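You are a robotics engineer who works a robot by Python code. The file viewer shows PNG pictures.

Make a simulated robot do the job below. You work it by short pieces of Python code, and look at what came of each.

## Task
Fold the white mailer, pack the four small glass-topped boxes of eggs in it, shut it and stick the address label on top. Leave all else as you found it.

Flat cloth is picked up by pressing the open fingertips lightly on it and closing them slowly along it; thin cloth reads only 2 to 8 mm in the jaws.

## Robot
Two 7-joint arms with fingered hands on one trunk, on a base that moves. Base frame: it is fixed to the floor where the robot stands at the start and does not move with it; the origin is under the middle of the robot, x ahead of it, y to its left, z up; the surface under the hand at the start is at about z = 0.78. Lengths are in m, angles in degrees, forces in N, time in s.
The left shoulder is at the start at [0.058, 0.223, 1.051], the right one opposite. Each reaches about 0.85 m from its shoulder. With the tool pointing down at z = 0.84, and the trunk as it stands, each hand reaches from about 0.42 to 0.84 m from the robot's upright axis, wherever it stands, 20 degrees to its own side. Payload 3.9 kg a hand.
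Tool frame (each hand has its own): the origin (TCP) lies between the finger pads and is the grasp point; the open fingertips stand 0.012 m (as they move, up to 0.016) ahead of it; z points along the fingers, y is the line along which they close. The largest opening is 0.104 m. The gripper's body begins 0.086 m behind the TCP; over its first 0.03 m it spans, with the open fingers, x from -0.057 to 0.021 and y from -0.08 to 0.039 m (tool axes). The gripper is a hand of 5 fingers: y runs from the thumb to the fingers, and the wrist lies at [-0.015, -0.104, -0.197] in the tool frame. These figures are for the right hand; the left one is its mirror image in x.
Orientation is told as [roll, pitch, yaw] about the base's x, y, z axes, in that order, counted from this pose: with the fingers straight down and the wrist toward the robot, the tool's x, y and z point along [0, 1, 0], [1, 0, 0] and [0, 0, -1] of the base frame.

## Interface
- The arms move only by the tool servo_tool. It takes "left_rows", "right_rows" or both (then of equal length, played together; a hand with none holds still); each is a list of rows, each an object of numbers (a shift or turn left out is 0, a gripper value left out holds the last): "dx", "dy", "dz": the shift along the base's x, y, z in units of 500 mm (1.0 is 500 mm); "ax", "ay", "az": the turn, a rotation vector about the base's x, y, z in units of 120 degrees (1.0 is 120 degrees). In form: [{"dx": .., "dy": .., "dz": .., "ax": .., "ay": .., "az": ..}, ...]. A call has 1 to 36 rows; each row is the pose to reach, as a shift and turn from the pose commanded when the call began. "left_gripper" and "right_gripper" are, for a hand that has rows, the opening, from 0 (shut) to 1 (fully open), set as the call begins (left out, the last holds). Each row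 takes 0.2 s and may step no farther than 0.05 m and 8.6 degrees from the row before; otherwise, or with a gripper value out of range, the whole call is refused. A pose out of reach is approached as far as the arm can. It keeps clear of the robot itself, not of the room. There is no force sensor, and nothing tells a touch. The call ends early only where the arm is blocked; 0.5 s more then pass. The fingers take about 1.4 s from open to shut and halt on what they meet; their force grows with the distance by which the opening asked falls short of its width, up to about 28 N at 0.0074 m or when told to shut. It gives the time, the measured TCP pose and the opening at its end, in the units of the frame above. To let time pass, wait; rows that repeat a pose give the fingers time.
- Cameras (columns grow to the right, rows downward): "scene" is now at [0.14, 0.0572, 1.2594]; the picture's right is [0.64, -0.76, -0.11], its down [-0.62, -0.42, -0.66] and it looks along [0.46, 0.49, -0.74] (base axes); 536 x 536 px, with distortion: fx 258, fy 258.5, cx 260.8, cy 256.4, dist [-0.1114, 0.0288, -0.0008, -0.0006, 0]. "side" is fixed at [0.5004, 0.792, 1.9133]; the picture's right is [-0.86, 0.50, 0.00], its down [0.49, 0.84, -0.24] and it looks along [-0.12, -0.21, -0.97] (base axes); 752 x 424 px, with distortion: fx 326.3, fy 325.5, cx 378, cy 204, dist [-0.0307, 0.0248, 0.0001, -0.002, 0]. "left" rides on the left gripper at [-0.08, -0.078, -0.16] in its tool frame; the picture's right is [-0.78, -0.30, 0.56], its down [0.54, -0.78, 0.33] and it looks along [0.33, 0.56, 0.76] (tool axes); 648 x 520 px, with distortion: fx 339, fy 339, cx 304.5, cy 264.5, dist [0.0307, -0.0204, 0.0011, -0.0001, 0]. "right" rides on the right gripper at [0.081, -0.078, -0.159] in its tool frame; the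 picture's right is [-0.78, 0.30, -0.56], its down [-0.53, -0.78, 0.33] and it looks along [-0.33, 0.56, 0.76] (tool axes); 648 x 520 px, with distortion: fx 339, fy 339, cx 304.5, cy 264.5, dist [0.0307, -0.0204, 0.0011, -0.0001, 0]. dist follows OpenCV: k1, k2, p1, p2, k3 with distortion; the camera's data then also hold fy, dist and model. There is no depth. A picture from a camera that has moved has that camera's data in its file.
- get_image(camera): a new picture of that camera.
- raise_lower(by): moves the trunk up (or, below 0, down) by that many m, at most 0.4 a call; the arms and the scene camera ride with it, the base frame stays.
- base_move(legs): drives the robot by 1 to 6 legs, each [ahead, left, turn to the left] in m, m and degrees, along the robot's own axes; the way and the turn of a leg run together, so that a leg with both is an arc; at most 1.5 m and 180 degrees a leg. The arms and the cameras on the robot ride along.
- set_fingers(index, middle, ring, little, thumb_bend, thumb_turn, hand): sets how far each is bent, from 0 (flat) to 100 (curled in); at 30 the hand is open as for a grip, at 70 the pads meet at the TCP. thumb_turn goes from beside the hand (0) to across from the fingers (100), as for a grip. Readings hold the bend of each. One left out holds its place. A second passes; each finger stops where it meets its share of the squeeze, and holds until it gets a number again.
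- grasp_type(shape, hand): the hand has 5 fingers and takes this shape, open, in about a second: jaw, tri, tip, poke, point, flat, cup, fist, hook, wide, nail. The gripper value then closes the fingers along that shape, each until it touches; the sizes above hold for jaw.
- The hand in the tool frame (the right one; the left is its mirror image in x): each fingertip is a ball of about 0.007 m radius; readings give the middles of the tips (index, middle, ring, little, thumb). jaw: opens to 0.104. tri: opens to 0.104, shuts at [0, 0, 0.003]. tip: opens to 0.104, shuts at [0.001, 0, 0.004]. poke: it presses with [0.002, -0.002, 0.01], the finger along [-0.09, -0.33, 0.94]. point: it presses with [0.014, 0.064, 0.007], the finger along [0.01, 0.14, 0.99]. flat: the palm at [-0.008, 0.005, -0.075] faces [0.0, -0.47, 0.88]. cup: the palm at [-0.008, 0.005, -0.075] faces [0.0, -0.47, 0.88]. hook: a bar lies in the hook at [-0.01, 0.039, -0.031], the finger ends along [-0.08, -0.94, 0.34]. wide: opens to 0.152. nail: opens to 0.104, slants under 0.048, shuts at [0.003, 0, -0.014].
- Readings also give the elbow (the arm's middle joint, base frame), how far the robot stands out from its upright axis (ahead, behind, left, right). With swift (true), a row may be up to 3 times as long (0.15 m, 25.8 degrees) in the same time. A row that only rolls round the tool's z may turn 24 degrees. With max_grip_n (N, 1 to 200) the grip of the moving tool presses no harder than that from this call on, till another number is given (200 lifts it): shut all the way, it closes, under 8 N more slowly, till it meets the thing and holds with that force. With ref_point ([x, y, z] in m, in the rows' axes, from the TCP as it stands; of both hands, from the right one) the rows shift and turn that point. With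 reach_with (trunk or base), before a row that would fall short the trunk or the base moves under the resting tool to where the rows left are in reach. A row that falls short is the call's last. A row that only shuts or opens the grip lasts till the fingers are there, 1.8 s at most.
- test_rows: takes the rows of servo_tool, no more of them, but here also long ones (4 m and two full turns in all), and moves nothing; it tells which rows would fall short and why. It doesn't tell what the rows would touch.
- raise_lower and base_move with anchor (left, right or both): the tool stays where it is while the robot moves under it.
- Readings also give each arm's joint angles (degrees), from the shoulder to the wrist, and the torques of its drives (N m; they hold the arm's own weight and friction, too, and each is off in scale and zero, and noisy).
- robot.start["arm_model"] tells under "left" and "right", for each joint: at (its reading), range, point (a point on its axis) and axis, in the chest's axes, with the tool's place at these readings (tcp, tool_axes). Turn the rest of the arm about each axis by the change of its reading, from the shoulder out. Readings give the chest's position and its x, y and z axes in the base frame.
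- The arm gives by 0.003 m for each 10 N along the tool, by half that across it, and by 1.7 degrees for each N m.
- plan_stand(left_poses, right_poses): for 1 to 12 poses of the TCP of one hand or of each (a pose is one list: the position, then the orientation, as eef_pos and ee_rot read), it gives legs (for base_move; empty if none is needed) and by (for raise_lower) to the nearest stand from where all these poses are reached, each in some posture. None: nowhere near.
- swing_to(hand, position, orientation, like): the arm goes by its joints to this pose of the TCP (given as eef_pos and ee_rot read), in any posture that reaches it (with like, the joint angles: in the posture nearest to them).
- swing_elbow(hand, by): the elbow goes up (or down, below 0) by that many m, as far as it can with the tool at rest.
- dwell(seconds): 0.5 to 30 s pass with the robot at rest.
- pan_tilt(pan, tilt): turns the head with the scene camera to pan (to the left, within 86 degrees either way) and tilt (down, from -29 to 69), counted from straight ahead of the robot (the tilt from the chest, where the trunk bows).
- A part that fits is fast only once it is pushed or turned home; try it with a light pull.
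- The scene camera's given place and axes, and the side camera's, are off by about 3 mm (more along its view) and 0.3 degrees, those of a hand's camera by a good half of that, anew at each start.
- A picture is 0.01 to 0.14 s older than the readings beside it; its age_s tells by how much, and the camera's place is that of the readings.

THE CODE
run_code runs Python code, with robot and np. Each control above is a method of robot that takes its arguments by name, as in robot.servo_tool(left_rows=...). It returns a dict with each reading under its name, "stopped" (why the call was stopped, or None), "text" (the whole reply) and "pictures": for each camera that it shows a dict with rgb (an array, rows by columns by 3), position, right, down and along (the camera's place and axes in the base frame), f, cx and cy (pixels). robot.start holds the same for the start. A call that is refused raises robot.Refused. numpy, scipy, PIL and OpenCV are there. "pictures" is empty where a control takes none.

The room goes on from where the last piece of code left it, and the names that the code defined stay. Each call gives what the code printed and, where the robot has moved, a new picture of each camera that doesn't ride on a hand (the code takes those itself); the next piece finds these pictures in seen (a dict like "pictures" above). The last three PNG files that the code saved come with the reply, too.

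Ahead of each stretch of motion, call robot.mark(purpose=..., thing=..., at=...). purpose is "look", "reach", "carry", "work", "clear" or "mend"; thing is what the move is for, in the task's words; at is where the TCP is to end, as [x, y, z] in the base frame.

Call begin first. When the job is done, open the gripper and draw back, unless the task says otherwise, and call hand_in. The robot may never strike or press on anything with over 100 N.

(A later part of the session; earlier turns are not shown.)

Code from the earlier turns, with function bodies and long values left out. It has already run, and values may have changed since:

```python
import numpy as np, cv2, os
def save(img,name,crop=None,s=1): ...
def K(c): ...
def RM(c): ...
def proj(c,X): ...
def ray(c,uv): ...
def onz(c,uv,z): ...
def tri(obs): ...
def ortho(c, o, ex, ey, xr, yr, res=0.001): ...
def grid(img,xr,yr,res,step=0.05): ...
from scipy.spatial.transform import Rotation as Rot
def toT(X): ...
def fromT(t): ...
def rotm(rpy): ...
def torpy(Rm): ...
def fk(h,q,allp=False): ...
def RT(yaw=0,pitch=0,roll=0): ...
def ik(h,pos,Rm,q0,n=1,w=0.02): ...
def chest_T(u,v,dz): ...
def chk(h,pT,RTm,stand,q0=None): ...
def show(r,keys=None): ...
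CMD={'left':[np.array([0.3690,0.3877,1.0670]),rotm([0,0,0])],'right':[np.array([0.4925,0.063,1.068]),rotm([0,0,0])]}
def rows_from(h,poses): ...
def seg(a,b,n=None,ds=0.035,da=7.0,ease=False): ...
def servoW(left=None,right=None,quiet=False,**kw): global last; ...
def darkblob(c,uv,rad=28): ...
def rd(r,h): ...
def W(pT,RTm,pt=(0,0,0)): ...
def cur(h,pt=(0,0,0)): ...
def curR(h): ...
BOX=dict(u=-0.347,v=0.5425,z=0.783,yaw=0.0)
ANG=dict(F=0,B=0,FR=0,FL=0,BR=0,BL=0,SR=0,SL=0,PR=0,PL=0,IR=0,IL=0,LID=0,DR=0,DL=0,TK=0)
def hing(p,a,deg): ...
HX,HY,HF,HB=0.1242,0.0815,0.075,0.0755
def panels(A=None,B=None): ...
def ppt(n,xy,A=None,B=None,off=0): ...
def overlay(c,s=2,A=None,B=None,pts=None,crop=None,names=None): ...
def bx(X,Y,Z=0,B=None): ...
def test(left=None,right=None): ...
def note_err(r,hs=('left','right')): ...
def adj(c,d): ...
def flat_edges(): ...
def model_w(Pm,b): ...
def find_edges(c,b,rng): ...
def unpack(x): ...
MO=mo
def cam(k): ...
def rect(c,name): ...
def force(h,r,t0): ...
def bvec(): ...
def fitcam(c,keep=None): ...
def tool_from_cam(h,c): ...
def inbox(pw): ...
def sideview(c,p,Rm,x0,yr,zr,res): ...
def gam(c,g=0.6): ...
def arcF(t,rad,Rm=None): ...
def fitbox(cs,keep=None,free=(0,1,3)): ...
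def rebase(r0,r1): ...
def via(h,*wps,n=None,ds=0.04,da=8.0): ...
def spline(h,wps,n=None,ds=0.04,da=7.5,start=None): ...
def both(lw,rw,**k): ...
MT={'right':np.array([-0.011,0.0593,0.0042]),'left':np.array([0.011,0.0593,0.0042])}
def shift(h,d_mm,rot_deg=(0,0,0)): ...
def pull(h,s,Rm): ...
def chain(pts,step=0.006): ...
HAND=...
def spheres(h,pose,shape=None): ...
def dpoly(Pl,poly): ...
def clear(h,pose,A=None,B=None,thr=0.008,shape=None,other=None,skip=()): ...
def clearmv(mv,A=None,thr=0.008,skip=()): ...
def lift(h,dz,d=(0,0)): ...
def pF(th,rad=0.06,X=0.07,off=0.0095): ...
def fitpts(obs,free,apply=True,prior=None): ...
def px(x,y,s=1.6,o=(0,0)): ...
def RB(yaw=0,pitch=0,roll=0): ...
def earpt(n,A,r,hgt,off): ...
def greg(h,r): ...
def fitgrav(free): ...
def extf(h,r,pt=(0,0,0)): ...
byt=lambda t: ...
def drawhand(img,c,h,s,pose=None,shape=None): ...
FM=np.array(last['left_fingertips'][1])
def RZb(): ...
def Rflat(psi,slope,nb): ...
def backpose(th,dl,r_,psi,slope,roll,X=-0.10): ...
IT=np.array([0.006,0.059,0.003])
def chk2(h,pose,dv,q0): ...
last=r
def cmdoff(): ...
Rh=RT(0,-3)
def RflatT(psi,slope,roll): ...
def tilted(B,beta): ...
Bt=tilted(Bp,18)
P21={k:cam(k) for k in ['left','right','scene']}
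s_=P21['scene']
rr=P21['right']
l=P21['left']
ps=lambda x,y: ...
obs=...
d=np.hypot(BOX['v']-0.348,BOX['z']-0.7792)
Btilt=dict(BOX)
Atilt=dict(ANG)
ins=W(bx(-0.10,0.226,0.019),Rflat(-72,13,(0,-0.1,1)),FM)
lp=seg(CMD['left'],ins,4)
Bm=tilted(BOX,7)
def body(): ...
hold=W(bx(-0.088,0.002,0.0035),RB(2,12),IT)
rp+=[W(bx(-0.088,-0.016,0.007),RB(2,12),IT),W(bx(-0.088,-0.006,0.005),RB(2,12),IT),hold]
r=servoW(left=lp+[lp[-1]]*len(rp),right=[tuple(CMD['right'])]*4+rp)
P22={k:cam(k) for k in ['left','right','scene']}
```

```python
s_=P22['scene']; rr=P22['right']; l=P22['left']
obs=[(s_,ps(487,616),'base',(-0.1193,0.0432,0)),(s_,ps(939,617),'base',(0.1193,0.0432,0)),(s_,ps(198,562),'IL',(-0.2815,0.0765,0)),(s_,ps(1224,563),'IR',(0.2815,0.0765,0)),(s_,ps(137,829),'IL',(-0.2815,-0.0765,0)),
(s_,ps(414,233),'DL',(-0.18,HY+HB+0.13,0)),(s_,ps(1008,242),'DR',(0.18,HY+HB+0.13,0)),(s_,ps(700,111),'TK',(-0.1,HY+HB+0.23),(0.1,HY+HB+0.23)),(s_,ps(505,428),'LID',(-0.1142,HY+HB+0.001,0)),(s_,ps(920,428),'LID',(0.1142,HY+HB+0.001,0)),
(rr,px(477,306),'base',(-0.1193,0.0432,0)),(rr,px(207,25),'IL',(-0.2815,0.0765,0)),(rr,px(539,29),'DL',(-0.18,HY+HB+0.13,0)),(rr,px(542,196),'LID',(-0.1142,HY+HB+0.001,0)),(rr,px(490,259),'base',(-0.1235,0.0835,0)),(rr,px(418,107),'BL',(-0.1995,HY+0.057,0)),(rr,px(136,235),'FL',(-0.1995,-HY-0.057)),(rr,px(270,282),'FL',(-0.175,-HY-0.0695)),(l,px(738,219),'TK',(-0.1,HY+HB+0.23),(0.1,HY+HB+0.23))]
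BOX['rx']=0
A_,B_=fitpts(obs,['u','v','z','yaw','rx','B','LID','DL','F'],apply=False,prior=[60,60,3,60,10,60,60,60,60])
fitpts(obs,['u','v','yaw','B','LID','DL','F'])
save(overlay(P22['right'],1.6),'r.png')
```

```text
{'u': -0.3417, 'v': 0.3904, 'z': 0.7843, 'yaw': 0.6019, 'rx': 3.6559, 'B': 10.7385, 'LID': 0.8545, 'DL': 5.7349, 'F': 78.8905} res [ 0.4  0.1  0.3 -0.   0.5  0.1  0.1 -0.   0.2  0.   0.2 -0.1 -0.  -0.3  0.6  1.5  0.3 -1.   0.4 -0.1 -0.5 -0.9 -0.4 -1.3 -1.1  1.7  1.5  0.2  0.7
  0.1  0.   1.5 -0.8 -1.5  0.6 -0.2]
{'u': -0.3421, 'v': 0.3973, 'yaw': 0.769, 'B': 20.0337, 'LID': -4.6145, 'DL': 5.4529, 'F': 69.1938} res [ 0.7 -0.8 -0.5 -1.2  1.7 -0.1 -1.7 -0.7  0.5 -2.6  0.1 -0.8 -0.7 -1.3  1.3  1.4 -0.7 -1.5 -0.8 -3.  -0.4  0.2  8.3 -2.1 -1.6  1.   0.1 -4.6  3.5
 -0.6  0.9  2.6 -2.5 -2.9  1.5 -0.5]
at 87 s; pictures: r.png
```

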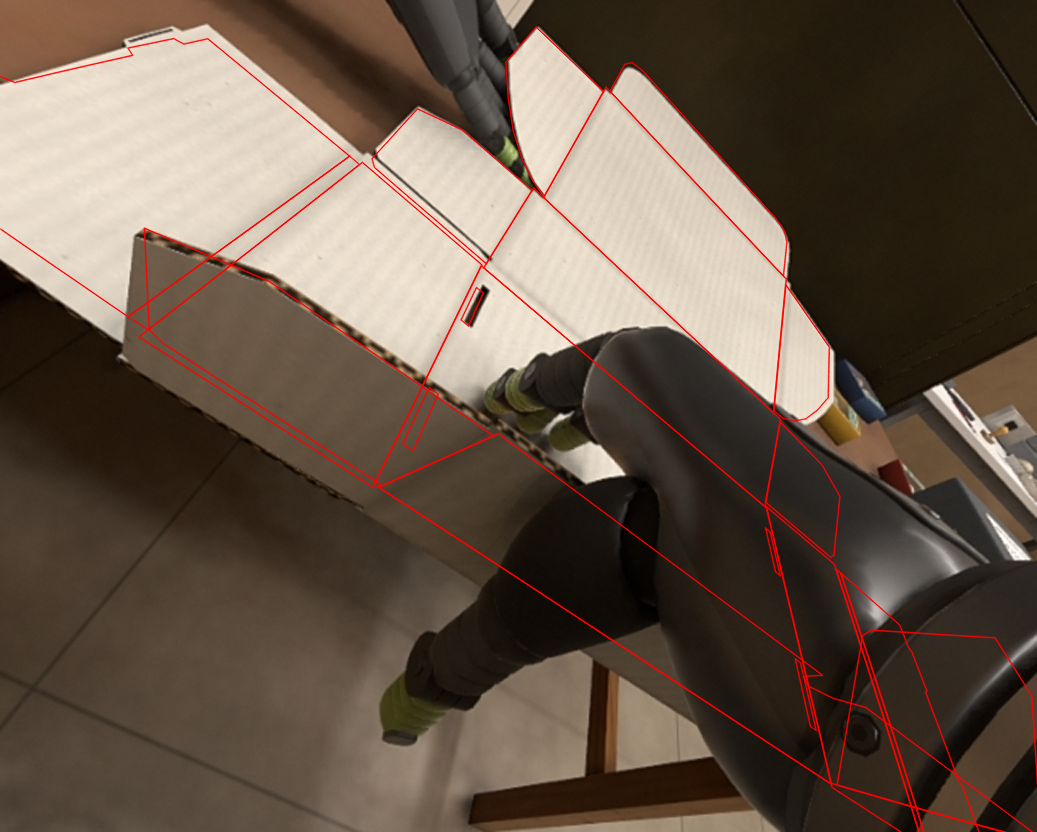

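```python
ANG.update(A_); BOX.update(u=-0.3417,v=0.3908,z=0.7814,yaw=0.6,rx=0); ANG.update(LID=0,DL=4)
def depth(h,pose,A,names,B=None,side=1):
    "how far the hand reaches through the panels from their outer (side=1) or inner (-1) face"
    best=(-1,None); pn=panels(A,B)
    for n,S in spheres(h,pose).items():
        for m in names:
            T,poly=pn[m]; Pl=(S[:,:3]-T[:3,3])@T[:3,:3]; Pz=Pl.copy(); Pz[:,2]=-0.001
            e=dpoly(Pz,poly)+0.001; ok=e<S[:,3]
            if ok.any():
                rr_=np.sqrt(S[ok,3]**2-e[ok]**2); dd=(Pl[ok,2]+0.0022 if side==1 else -Pl[ok,2])+rr_
                if dd.max()>best[0]: best=(dd.max(),n+'-'+m)
    return best
def backpose(th,r_,psi,slope,roll,X=-0.10,dl=4):
    A=dict(ANG,B=th,LID=0,DL=dl); Rm=Rflat(psi,slope,(0,-np.sin(np.radians(roll)),np.cos(np.radians(roll))))
    p=ppt('LID',(X,HY+r_),A,off=-0.0095); nin=panels(A)['LID'][0][:3,2]
    d,who=depth('left',W(p,Rm,FM),A,['LID','DL','B','BL'])
    return W(p-nin*d,Rm,FM),A,who,d
plan=[(22,0.15,-72,11,16),(31,0.15,-73,10,25),(40,0.15,-74,9,34),(49,0.149,-75,9,43),(58,0.147,-77,9,52),(67,0.144,-79,10,61),(76,0.14,-80,11,70),(85,0.136,-81,13,79),(94,0.132,-81,15,87),(102,0.128,-80,17,95),(110,0.124,-79,19,103),(118,0.12,-78,21,111),(126,0.117,-77,23,119),(133,0.114,-76,24,126),(139,0.112,-75,25,132),(143,0.111,-75,25,136)]
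BP=[backpose(*p) for p in plan]
hold2=(CMD['right'][0]+[0,0,-0.002],CMD['right'][1])
for (ps_,A,who,d),p in zip(BP,plan):
    print(p[0],who,round(d,3),{k:v for k,v in clear('left',ps_,A,thr=0.003,other=hold2).items() if 'other' in k or 'table' in k or 'BL' in k or 'SL' in k or 'IL' in k or 'FL' in k},'| R',clear('right',hold2,A,thr=0.002,skip=('base','table','F')))
lp=[b[0] for b in BP]
a=[tuple(CMD['left'])]+lp
print([round(np.degrees(Rot.from_matrix(y[1]@x[1].T).magnitude()),1) for x,y in zip(a[:-1],a[1:])])
lp=spline('left',lp,ds=0.022,da=8.0); print(len(lp)); test(left=lp)
```

```text
22 thumb-DL 0.034 {} | R {}
31 thumb-DL 0.036 {} | R {}
40 thumb-DL 0.036 {} | R {}
49 thumb-DL 0.038 {} | R {}
58 thumb-DL 0.037 {} | R {}
67 thumb-DL 0.036 {} | R {}
76 thumb-DL 0.035 {} | R {}
85 thumb-DL 0.033 {} | R {}
94 thumb-DL 0.029 {} | R {}
102 thumb-DL 0.028 {} | R {}
110 thumb-DL 0.024 {} | R {}
118 thumb-DL 0.019 {} | R {}
126 thumb-DL 0.013 {} | R {}
133 thumb-DL 0.007 {} | R {}
139 ring-DL 0.001 {} | R {}
143 ring-DL 0.001 {'index-other index': 19} | R {'wrist-TK': -5}
[np.float64(10.9), np.float64(9.4), np.float64(9.5), np.float64(9.6), np.float64(9.9), np.float64(10.1), np.float64(9.6), np.float64(9.8), np.float64(8.5), np.float64(8.4), np.float64(8.2), np.float64(7.9), np.float64(7.6), np.float64(6.4), np.float64(5.4), np.float64(3.6)]
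19
left hand would fall short: row 2 (row 2: the arm is stretched; short by 0.006 m and 8.0 degrees; another posture of the arm reaches the last pose; with reach_with the robot looks for a place from which the rows are in reach)
left fingertips at the last pose, as now bent (base frame): [[0.18, 0.546, 0.871], [0.2, 0.554, 0.857], [0.203, 0.575, 0.846], [0.197, 0.607, 0.842], [0.14, 0.558, 0.905]]
at 87 s; pictures: scene, side
```

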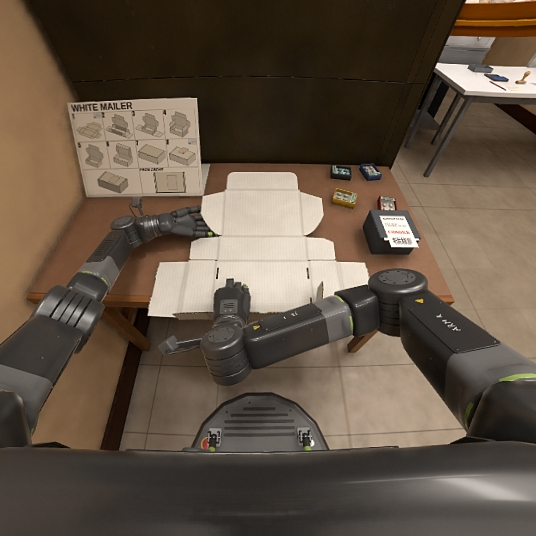

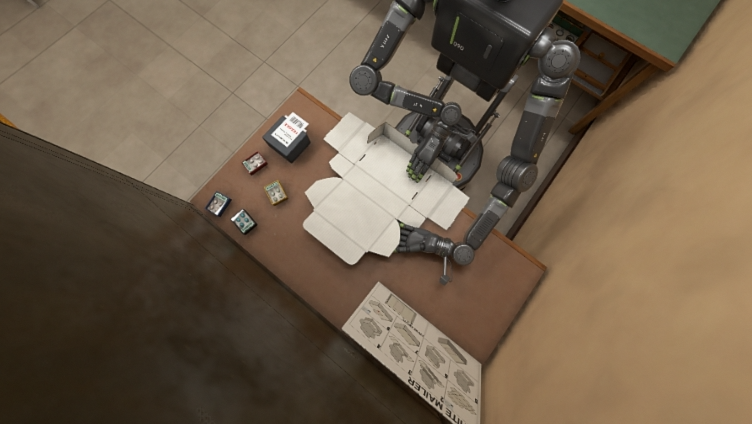

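```python
plan=[(24,0.147,-70,13,14),(32,0.147,-70,13,21),(40,0.147,-71,12,29),(49,0.146,-73,11,38),(58,0.145,-75,10,47),(67,0.143,-78,10,56),(76,0.14,-80,11,65),(85,0.136,-81,13,74),(94,0.132,-81,15,83),(102,0.128,-80,17,92),(110,0.124,-79,19,101),(118,0.12,-78,21,110),(126,0.117,-77,23,119),(133,0.114,-76,24,126),(139,0.112,-75,25,132),(143,0.111,-75,25,136)]
BP=[backpose(*p) for p in plan]; print([(b[2],round(b[3],3)) for b in BP])
lp=spline('left',[b[0] for b in BP],ds=0.022,da=8.0)
t=robot.test_rows(left_rows=rows_from('left',lp)); print(t['text'][:200])
if 'every row' in t['text']:
    robot.mark(purpose='work',thing='white mailer: back wall',at=lp[-1][0].tolist())
    r=servoW(left=lp,right=[hold2]); print(extf('left',r,FM),extf('right',r,MT['right']),r['right_fingertips'],r['left_fingertips'])
    P23={k:cam(k) for k in ['left','right','scene']}
    ANG.update(B=141,LID=0,F=82)
    save(overlay(P23['left'],1.6),'l.png'); save(overlay(P23['right'],1.6),'r.png'); save(overlay(P23['scene'],5,crop=(120,150,390,380)),'s.png')
```

```text
[('thumb-DL', np.float64(0.035)), ('thumb-DL', np.float64(0.037)), ('thumb-DL', np.float64(0.038)), ('thumb-DL', np.float64(0.038)), ('thumb-DL', np.float64(0.036)), ('thumb-DL', np.float64(0.033)), ('thumb-DL', np.float64(0.03)), ('thumb-DL', np.float64(0.028)), ('thumb-DL', np.float64(0.026)), ('thumb-DL', np.float64(0.025)), ('thumb-DL', np.float64(0.023)), ('thumb-DL', np.float64(0.019)), ('thumb-DL', np.float64(0.013)), ('thumb-DL', np.float64(0.007)), ('ring-DL', np.float64(0.001)), ('ring-DL', np.float64(0.001))]
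every row is in reach
left fingertips at the last pose, as now bent (base frame): [[0.18, 0.546, 0.871], [0.2, 0.554, 0.857], [0.203, 0.575, 0.846], [0.197, 0.607, 0.842], [0.14, 0.558, 0.905]]
left err [0.5606 0.7801 5.6   ] rot [ 0.7056 -0.8071  0.4823] w 0.0 q [15.7, 50.8, -24.1, 109.3, 100.7, -64.6, -16.5]
right err [-5.2115 -0.1554  6.9323] rot [ 1.88    0.3368 -0.1552] w 0.1027 q [57.3, 6.7, -101.9, 110.3, 1.7, -100.2, 100.2]
[-1.9  3.1  7.8] [-0.6  2.3 12.4] [[0.0056, 0.0566, 0.0027], [-0.0111, 0.0583, 0.0044], [-0.0284, 0.0606, 0.0004], [-0.0435, 0.057, -0.019], [-0.0004, -0.0594, 0.0021]] [[-0.0127, 0.0967, -0.0254], [0.0095, 0.1071, -0.0214], [0.032, 0.0986, -0.0247], [0.0546, 0.0765, -0.0369], [-0.04, 0.0574, -0.0484]]
at 92 s; pictures: scene, side, l.png, r.png, s.png
```

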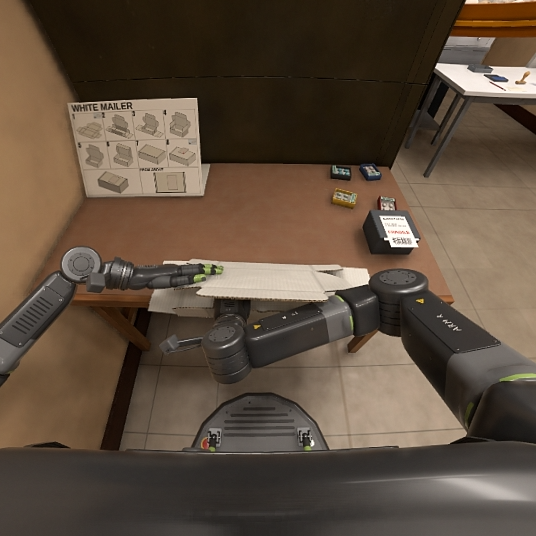

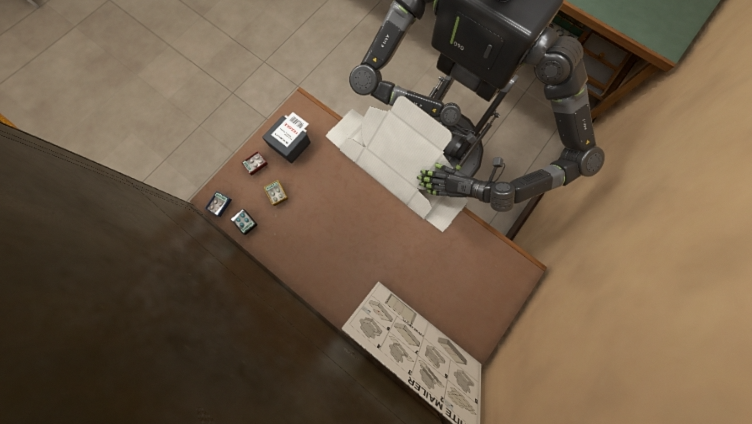

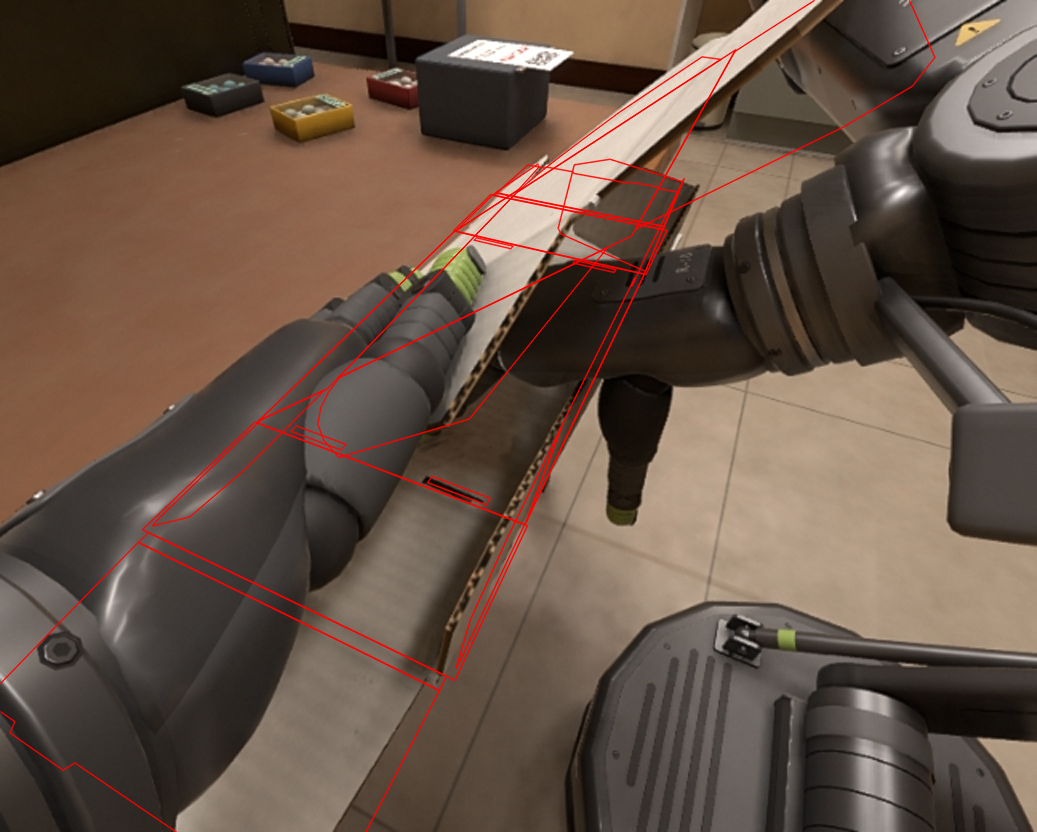

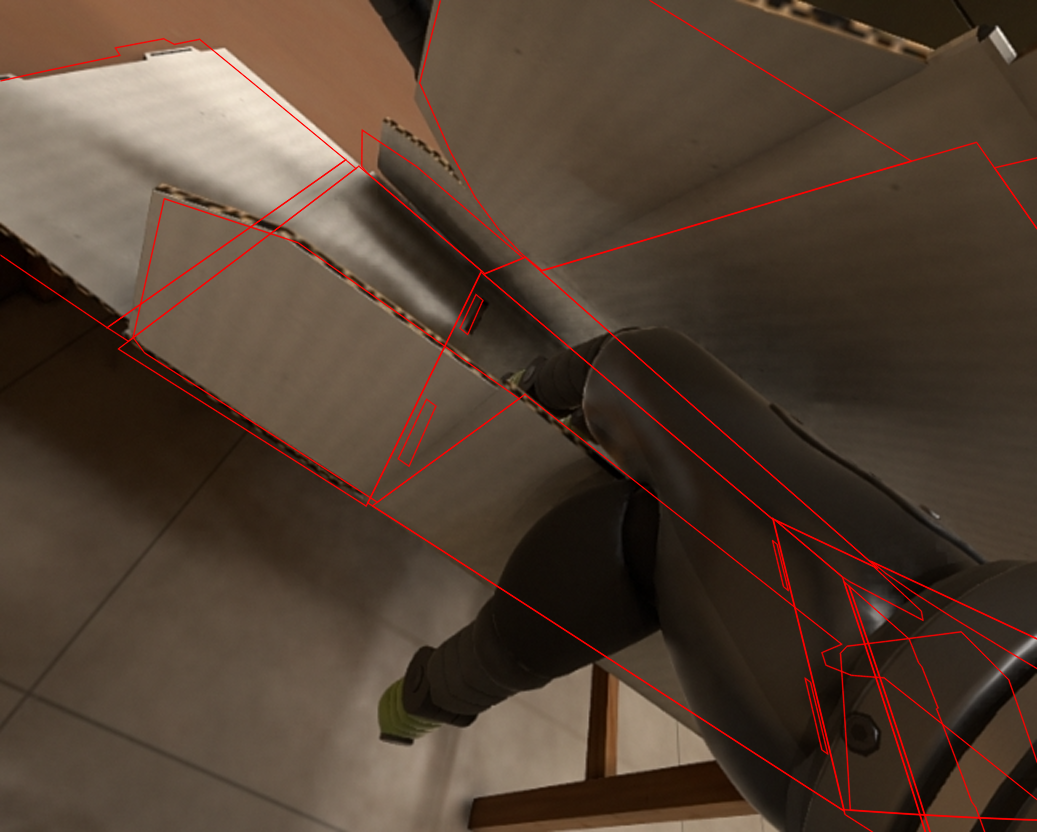

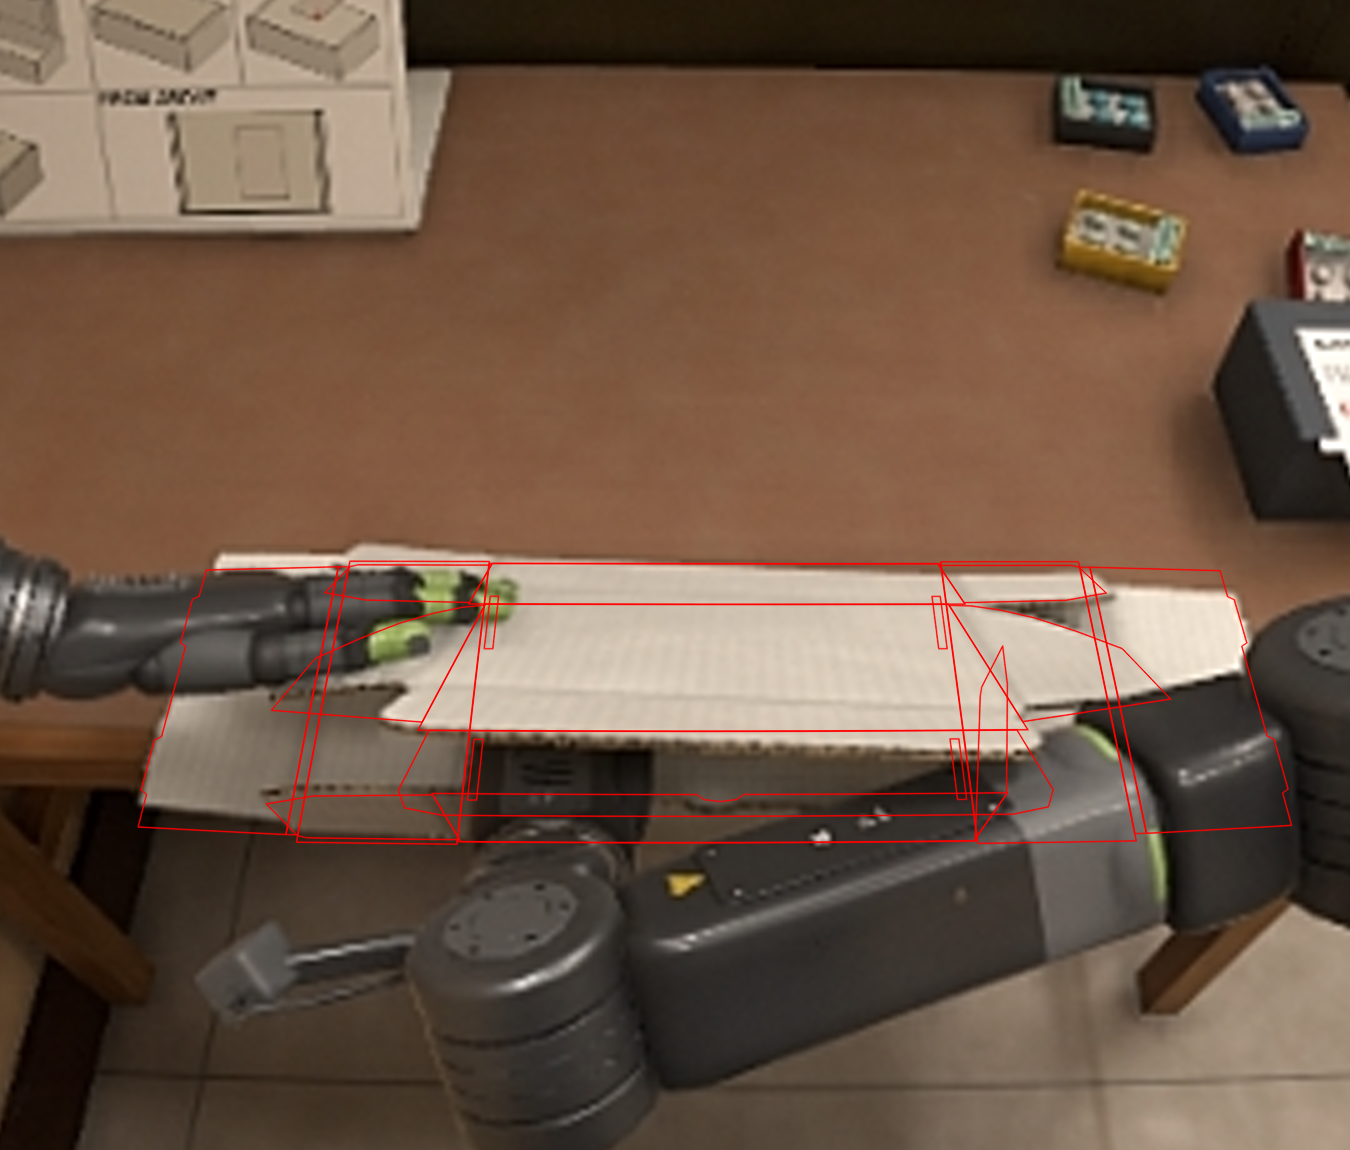

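```python
s_=P23['scene']; rr=P23['right']; l=P23['left']; sd=adj(seen['side'],MO['side'])
save(sd,'sd.png',(310,80,490,250),6)
obs=[(s_,ps(218,555),'IL',(-0.2815,0.0765,0)),(s_,ps(1234,596),'IR',(0.2815,0.0765,0)),(s_,ps(139,801),'IL',(-0.2815,-0.0765,0)),(s_,ps(600,738),'TK',(-0.1,HY+HB+0.23),(0.1,HY+HB+0.23)),(s_,ps(900,750),'TK',(-0.1,HY+HB+0.23),(0.1,HY+HB+0.23)),(s_,ps(403,684),'LID',(-0.1142,HY+HB+0.16)),
(rr,px(226,49),'IL',(-0.2815,0.0765,0)),(rr,px(476,315),'base',(-0.1193,0.0432,0)),(rr,px(386,121),'BL',(-0.1995,HY+0.057)),(rr,px(157,190),'FL',(-0.1995,-HY-0.057)),(rr,px(928,58),'LID',(-0.1142,HY+HB+0.152,0)),(rr,px(988,32),'LID',(-0.1142,HY+HB+0.16)),(rr,px(415,95),'DL',(-0.18,HY+HB+0.068,0)),
(l,px(455,490),'base',(-0.1193,-0.0432,0)),(l,px(558,235),'DL',(-0.18,HY+HB+0.13)),(l,px(443,430),'DL',(-0.18,HY+HB+0.068)),(l,px(450,628),'FL',(-0.1995,-HY-0.057))]
fitpts(obs,['u','v','yaw','B','LID','TK','DL','BL','F'])
save(overlay(P23['right'],1.6),'r.png'); save(overlay(P23['left'],1.6),'l.png')
```

```text
{'u': -0.3356, 'v': 0.3904, 'yaw': 0.6734, 'B': 161.4033, 'LID': -45.8375, 'TK': 50.2875, 'DL': 26.8003, 'BL': -20.0846, 'F': 83.4144} res [ -0.4   3.2  -0.8  -5.1   2.1   5.5  -1.2   1.3   7.  -16.   -9.6   0.4   3.1   4.2   5.3   8.1  22.6  19.4  18.9 -13.4  17.6 -22.2  -0.1  55.4
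   5.9  -5.3 -60.5  84.3 -28.2  24.3  18.1 -15.7]
at 92 s; pictures: sd.png, r.png, l.png
```

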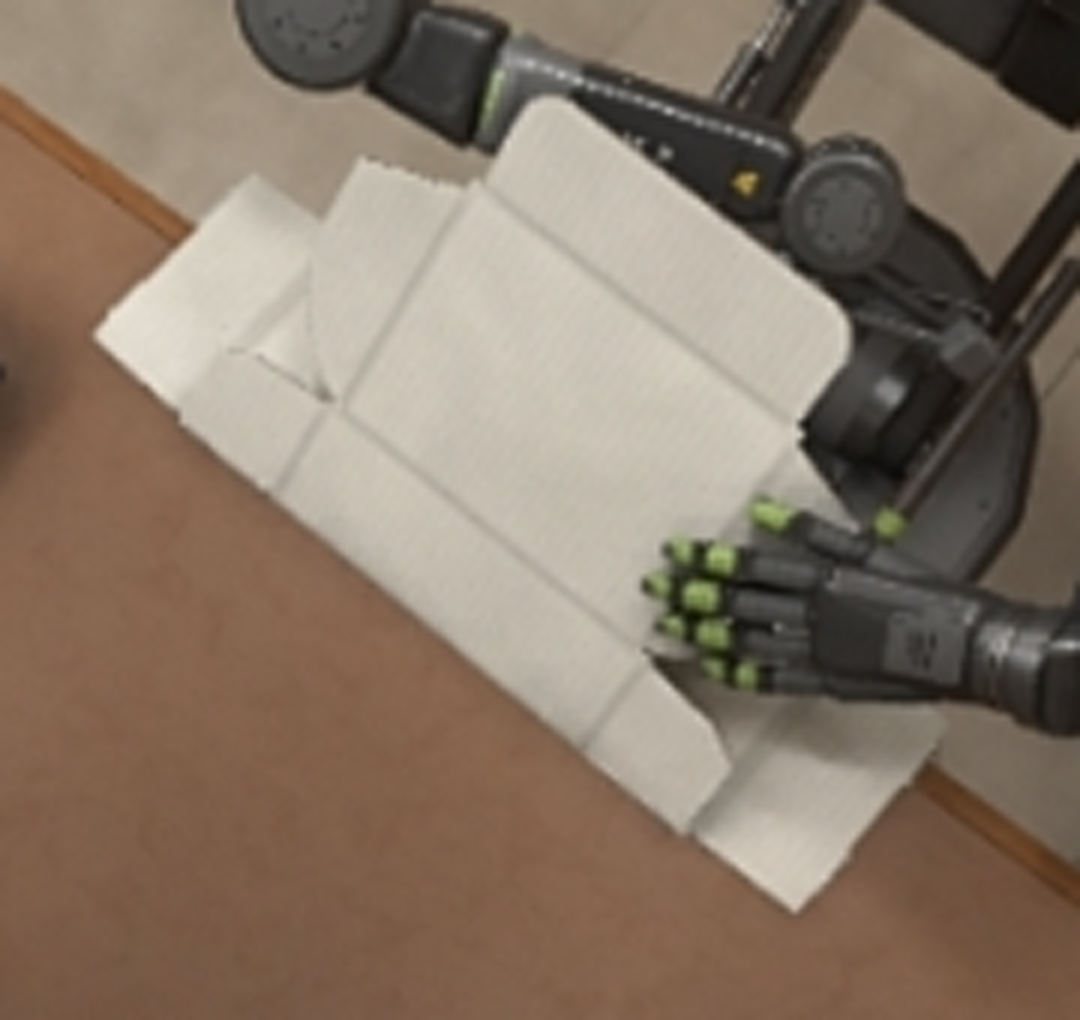

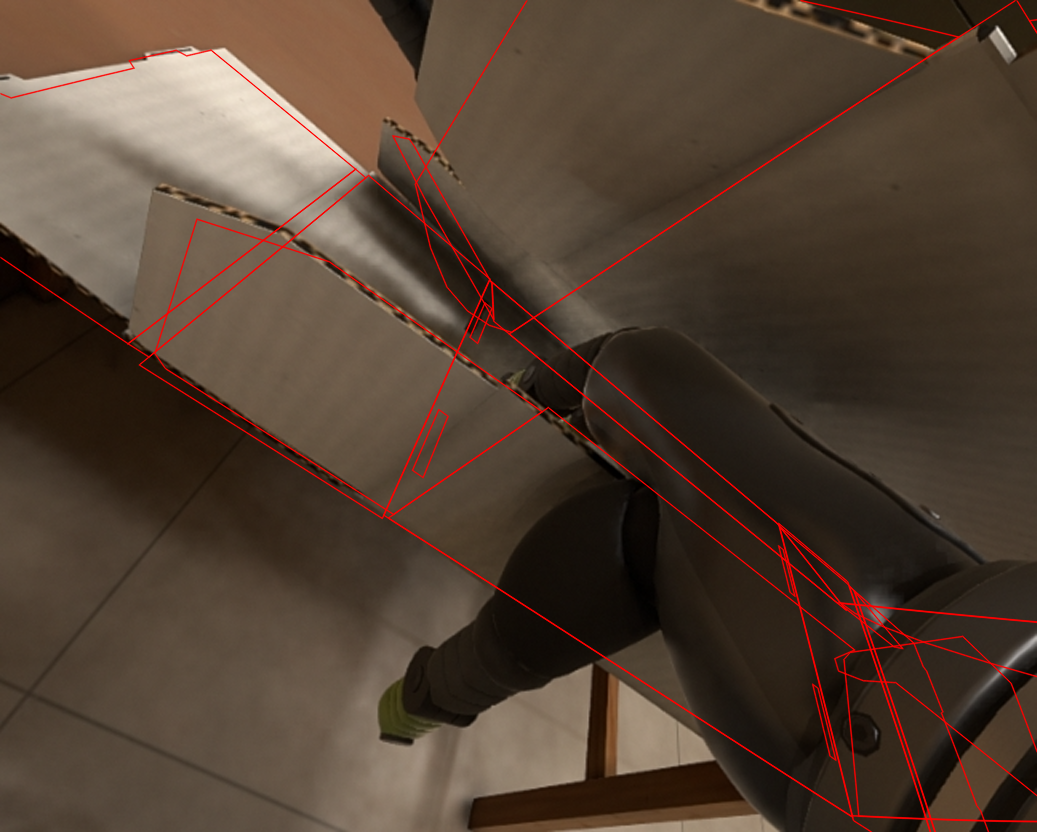

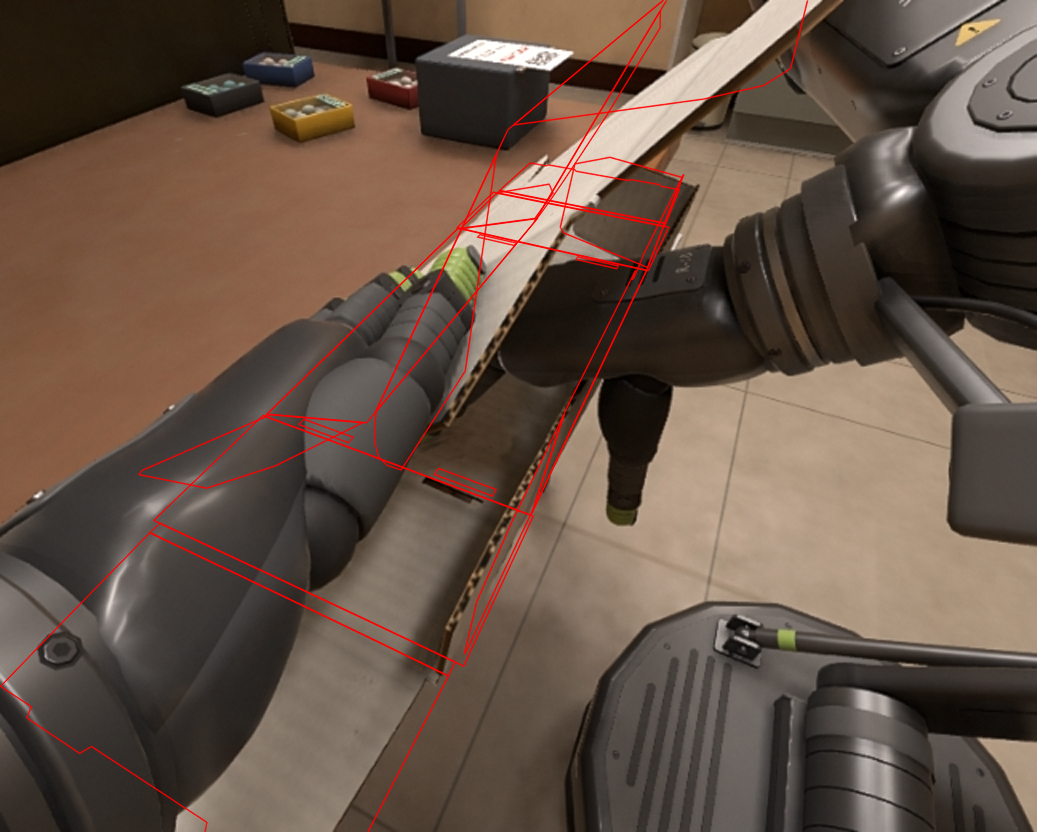

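```python
ANG.update(B=138,LID=-3,TK=0,DL=4,BL=0,F=82); BOX.update(yaw=-1.5,u=-0.34)
pd=lambda x,y:px(x,y,6,(310,80))
obs[14]=(l,px(558,235),'DL',(-0.1142,HY+HB+0.152)); obs[15]=(l,px(443,430),'DL',(-0.18,HY+HB+0.13))
obs+=[(sd,pd(95,333),'IR',(0.2815,0.0765,0)),(sd,pd(254,176),'IR',(0.2815,-0.0765,0)),(sd,pd(797,911),'IL',(-0.2815,0.0765,0)),(sd,pd(340,404),'LID',(0.1142,HY+HB+0.001)),(sd,pd(645,652),'LID',(-0.1142,HY+HB+0.001)),(sd,pd(360,160),'DR',(0.18,HY+HB+0.13)),(sd,pd(700,200),'TK',(-0.1,HY+HB+0.23),(0.1,HY+HB+0.23))]
fitpts(obs,['u','v','yaw','B','LID','TK','DL','BL','F'])
```

```text
{'u': -0.3415, 'v': 0.3885, 'yaw': -2.6998, 'B': 134.6359, 'LID': 5.5353, 'TK': -11.5031, 'DL': 17.1572, 'BL': 1.6157, 'F': 77.5689} res [  0.4  -1.1   0.2   0.4  -0.4  -0.2   0.3  -0.3   0.2   1.1   0.8  -3.2   1.4  -1.6  -1.3  -1.1  -3.2  -7.7  -3.1   5.1   0.7  -1.5   2.7   2.
  -4.3  -0.1   5.3 -10.7   1.5  -3.6   1.    1.2  -0.4   0.4   0.3  -0.6  -0.6   1.   -0.1   0.7  -1.5  -0.2   0.6  -0.4  -0.2]
at 92 s; pictures: none, as the robot has not moved
```

```python
ANG.update(TK=-5,LID=0,BL=0,DL=8,F=80)
back=[(126,0.117,-77,23,119),(110,0.122,-79,20,103),(94,0.124,-81,19,90),(80,0.122,-82,20,82),(68,0.118,-82,22,78)]
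BPb=[backpose(*p,X=-0.108,dl=8) for p in back]; print([(b[2],round(b[3],3)) for b in BPb])
lp=spline('left',[b[0] for b in BPb],ds=0.025,da=8.0); test(left=lp)
robot.mark(purpose='clear',thing='white mailer: back wall',at=lp[-1][0].tolist())
r=servoW(left=lp); print(extf('left',r,FM),extf('right',r,MT['right']))
P24={k:cam(k) for k in ['left','right','scene']}
ANG.update(B=78)
save(overlay(P24['left'],1.6),'l.png'); save(overlay(P24['right'],1.6),'r.png'); save(overlay(P24['scene'],5,crop=(120,100,390,350)),'s.png')
```

```text
[('thumb-DL', np.float64(0.006)), ('thumb-DL', np.float64(0.016)), ('thumb-DL', np.float64(0.025)), ('thumb-DL', np.float64(0.035)), ('thumb-DL', np.float64(0.048))]
every row is in reach
left fingertips at the last pose, as now bent (base frame): [[0.374, 0.624, 0.894], [0.373, 0.622, 0.87], [0.361, 0.634, 0.853], [0.338, 0.657, 0.842], [0.356, 0.65, 0.938]]
left err [0.9089 1.3837 1.4719] rot [-0.0568 -0.2751  0.1434] w 0.0961 q [57.9, 24.0, -36.4, 41.7, 112.7, -94.0, 8.9]
[ 0.3  0.1 -0.3] [-0.  -0.3 14.3]
at 95 s; pictures: scene, side, l.png, r.png, s.png
```

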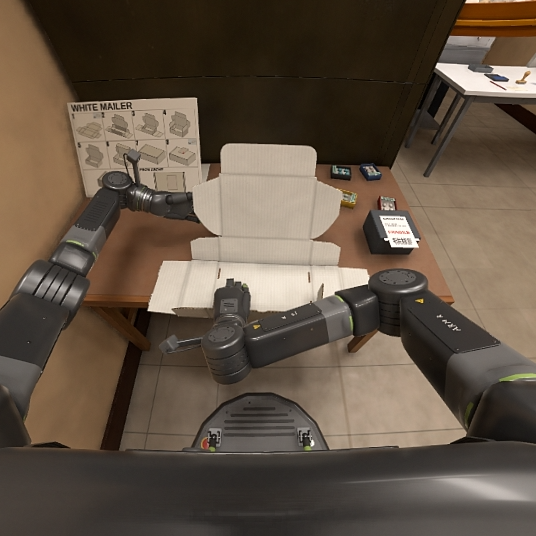

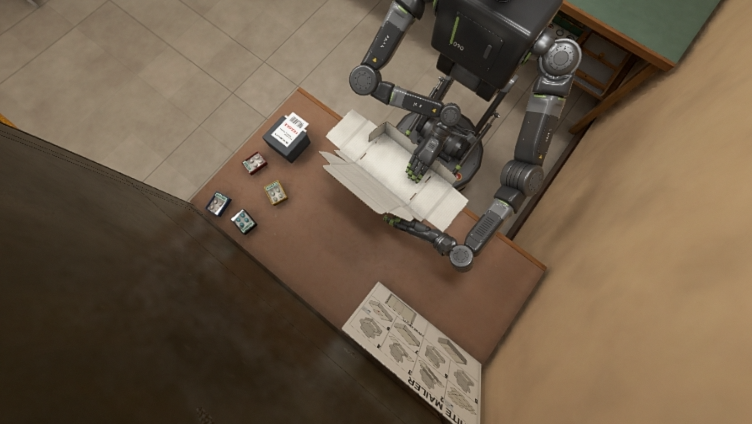

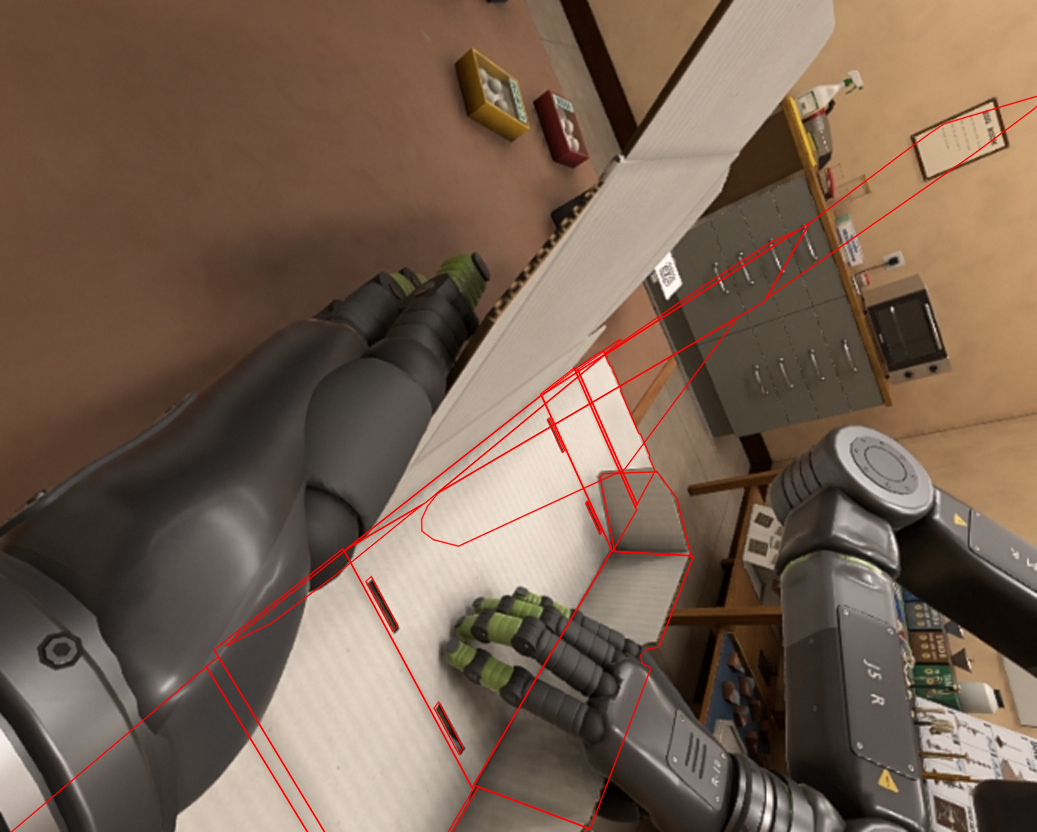

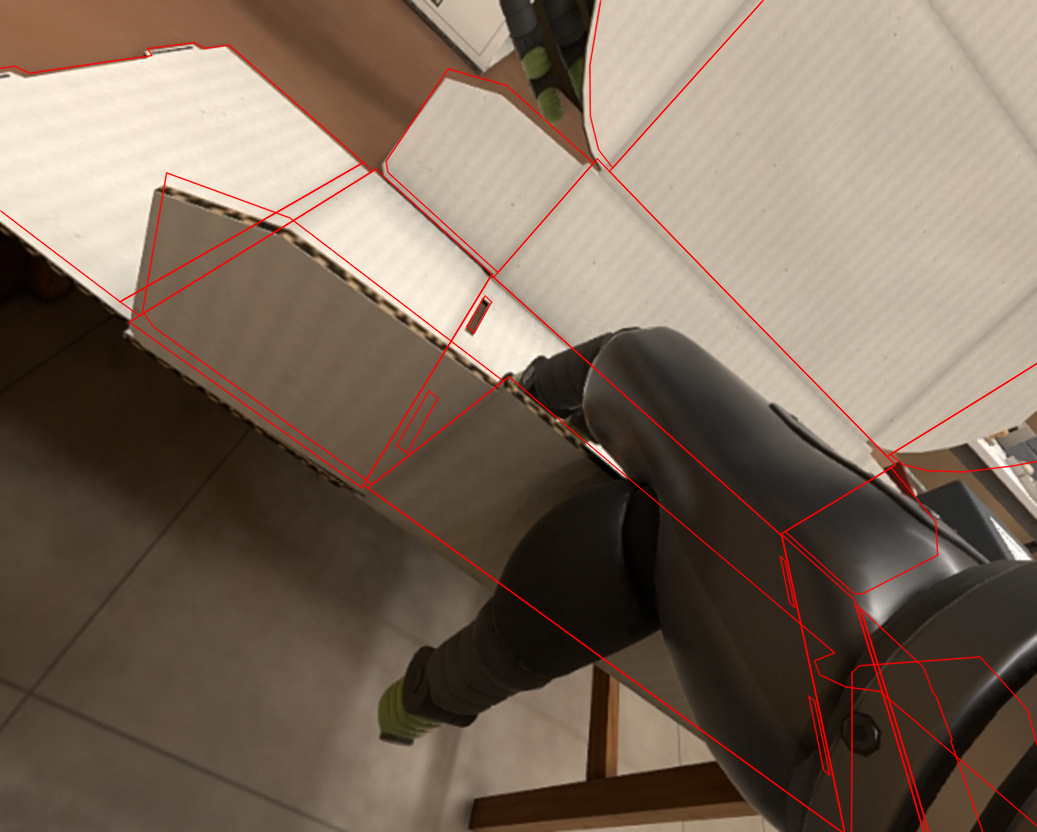

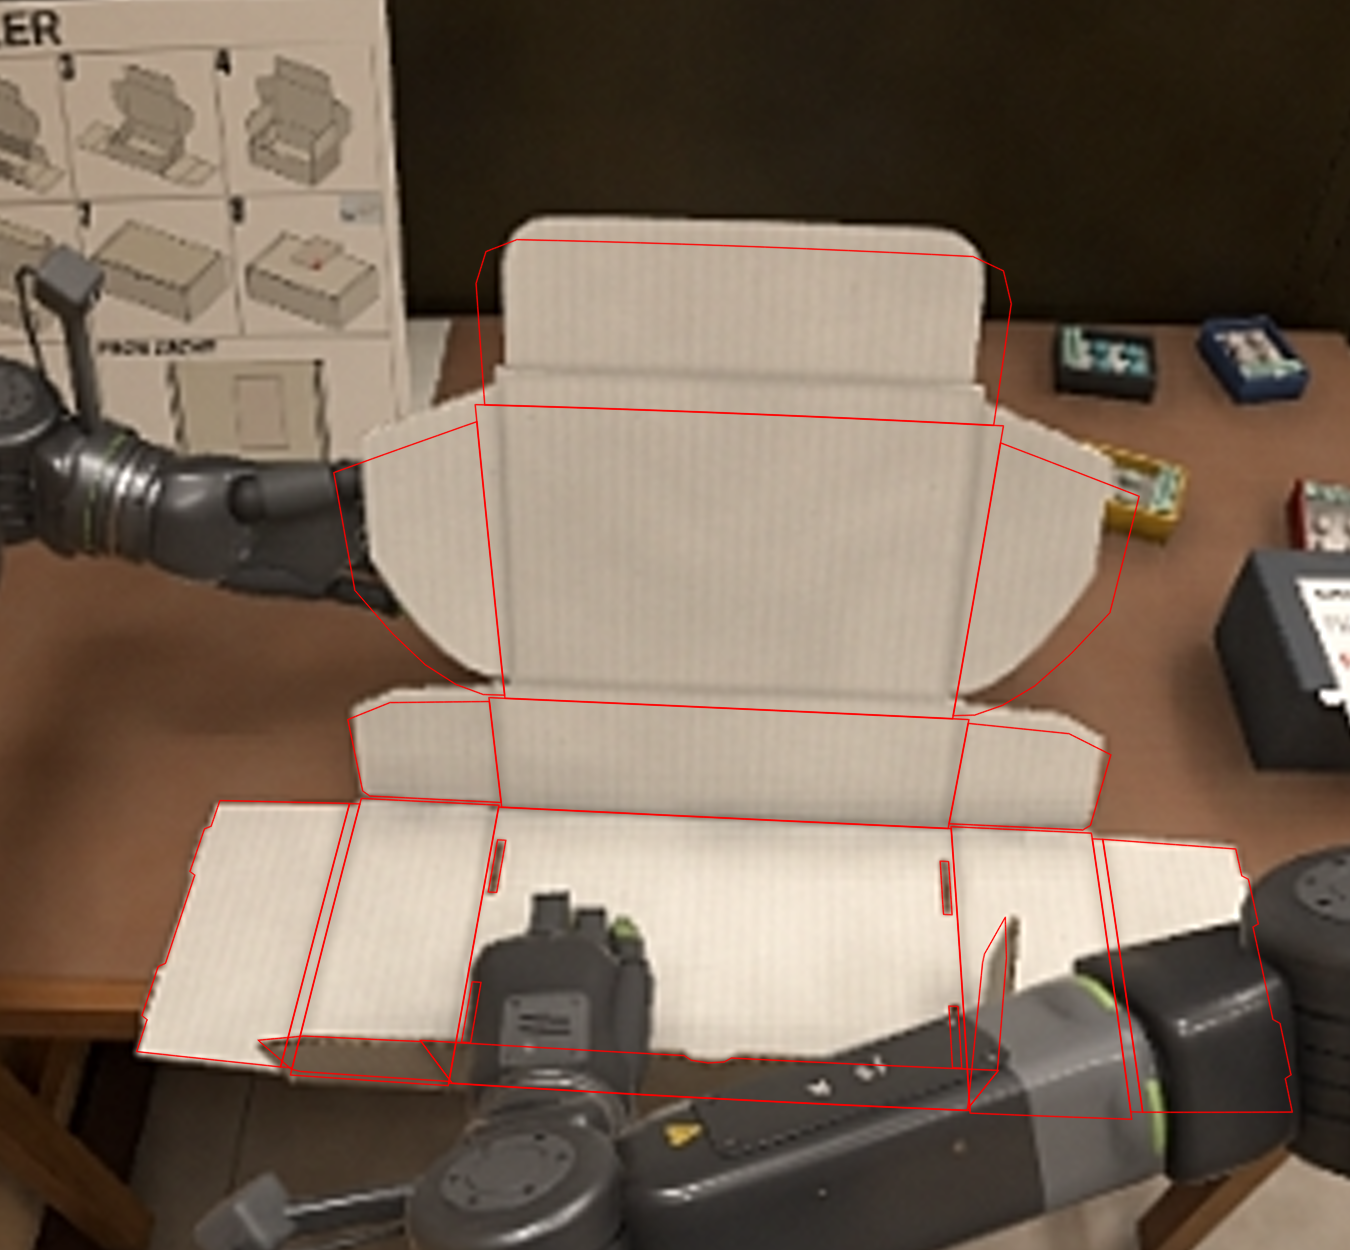

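```python
s_=P24['scene']; rr=P24['right']; l=P24['left']; sd=adj(seen['side'],MO['side'])
ps=lambda x,y:px(x,y,5,(120,100))
ANG.update(B=66)
obs=[(s_,ps(218,801),'IL',(-0.2815,0.0765,0)),(s_,ps(1235,847),'IR',(0.2815,0.0765,0)),(s_,ps(138,1051),'IL',(-0.2815,-0.0765,0)),(s_,ps(497,866),'base',(-0.1193,0.0432,0)),(s_,ps(945,887),'base',(0.1193,0.0432,0)),(s_,ps(750,222),'TK',(-0.1,HY+HB+0.23),(0.1,HY+HB+0.23)),(s_,ps(495,368),'LID',(-0.1142,HY+HB+0.16)),(s_,ps(983,386),'LID',(0.1142,HY+HB+0.16)),(s_,ps(508,683),'LID',(-0.1142,HY+HB+0.001)),(s_,ps(953,697),'LID',(0.1142,HY+HB+0.001)),(s_,ps(362,438),'DL',(-0.18,HY+HB+0.13)),(s_,ps(1112,456),'DR',(0.18,HY+HB+0.13)),(s_,ps(1104,737),'BR',(0.1995,HY+0.057)),
(rr,px(228,47),'IL',(-0.2815,0.0765,0)),(rr,px(478,315),'base',(-0.1193,0.0432,0)),(rr,px(445,77),'BL',(-0.1995,HY+0.057)),(rr,px(157,190),'FL',(-0.1995,-HY-0.057)),(rr,px(600,168),'LID',(-0.1142,HY+HB+0.001)),
(l,px(450,729),'base',(-0.1193,-0.0432,0)),(l,px(383,604),'base',(-0.1193,0.0432,0)),(l,px(617,158),'LID',(-0.1142,HY+HB+0.16)),(l,px(737,155),'LID',(0.1142,HY+HB+0.16)),(l,px(690,556),'F',(0.1225,-HY-HF)),(l,px(655,470),'FR',(0.1995,-HY-0.057))]
fitpts(obs,['u','v','yaw','B','LID','TK','DL','BL','F','FR'])
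print(depth('left',CMD['left'],ANG,['LID','DL','B']),last['left_fingertips'],last['left_bend'])
save(overlay(P24['left'],1.6),'l.png')
```

```text
{'u': -0.3406, 'v': 0.3876, 'yaw': -2.0059, 'B': 71.4178, 'LID': -11.9041, 'TK': -8.1218, 'DL': 24.4124, 'BL': -4.9697, 'F': 79.2683, 'FR': 85.1614} res [-0.1  1.  -0.1 -0.5 -0.2  1.7 -0.1  0.6  0.3 -0.2  0.   0.4  0.5 -0.5  0.  -0.3  1.2 -0.7  1.7 -0.4  0.4 -0.4  0.1  0.5  1.3 -3.2 -1.   0.4  0.5
  2.7 -1.9  0.2 -1.3  4.2  1.   0.8 -0.1  0.5  1.6  1.8 -1.8  1.3 -3.6  2.3 -0.4  1.5  1.1]
(np.float64(-0.007482813544897405), 'thumb-DL') [[-0.0113, 0.0954, -0.0234], [0.0105, 0.1061, -0.0195], [0.0325, 0.0964, -0.0242], [0.0549, 0.0747, -0.0358], [-0.0399, 0.0574, -0.0471]] [0.0, 0.0, 0.0, 0.0, 70.0, 0.0]
at 95 s; pictures: l.png
```

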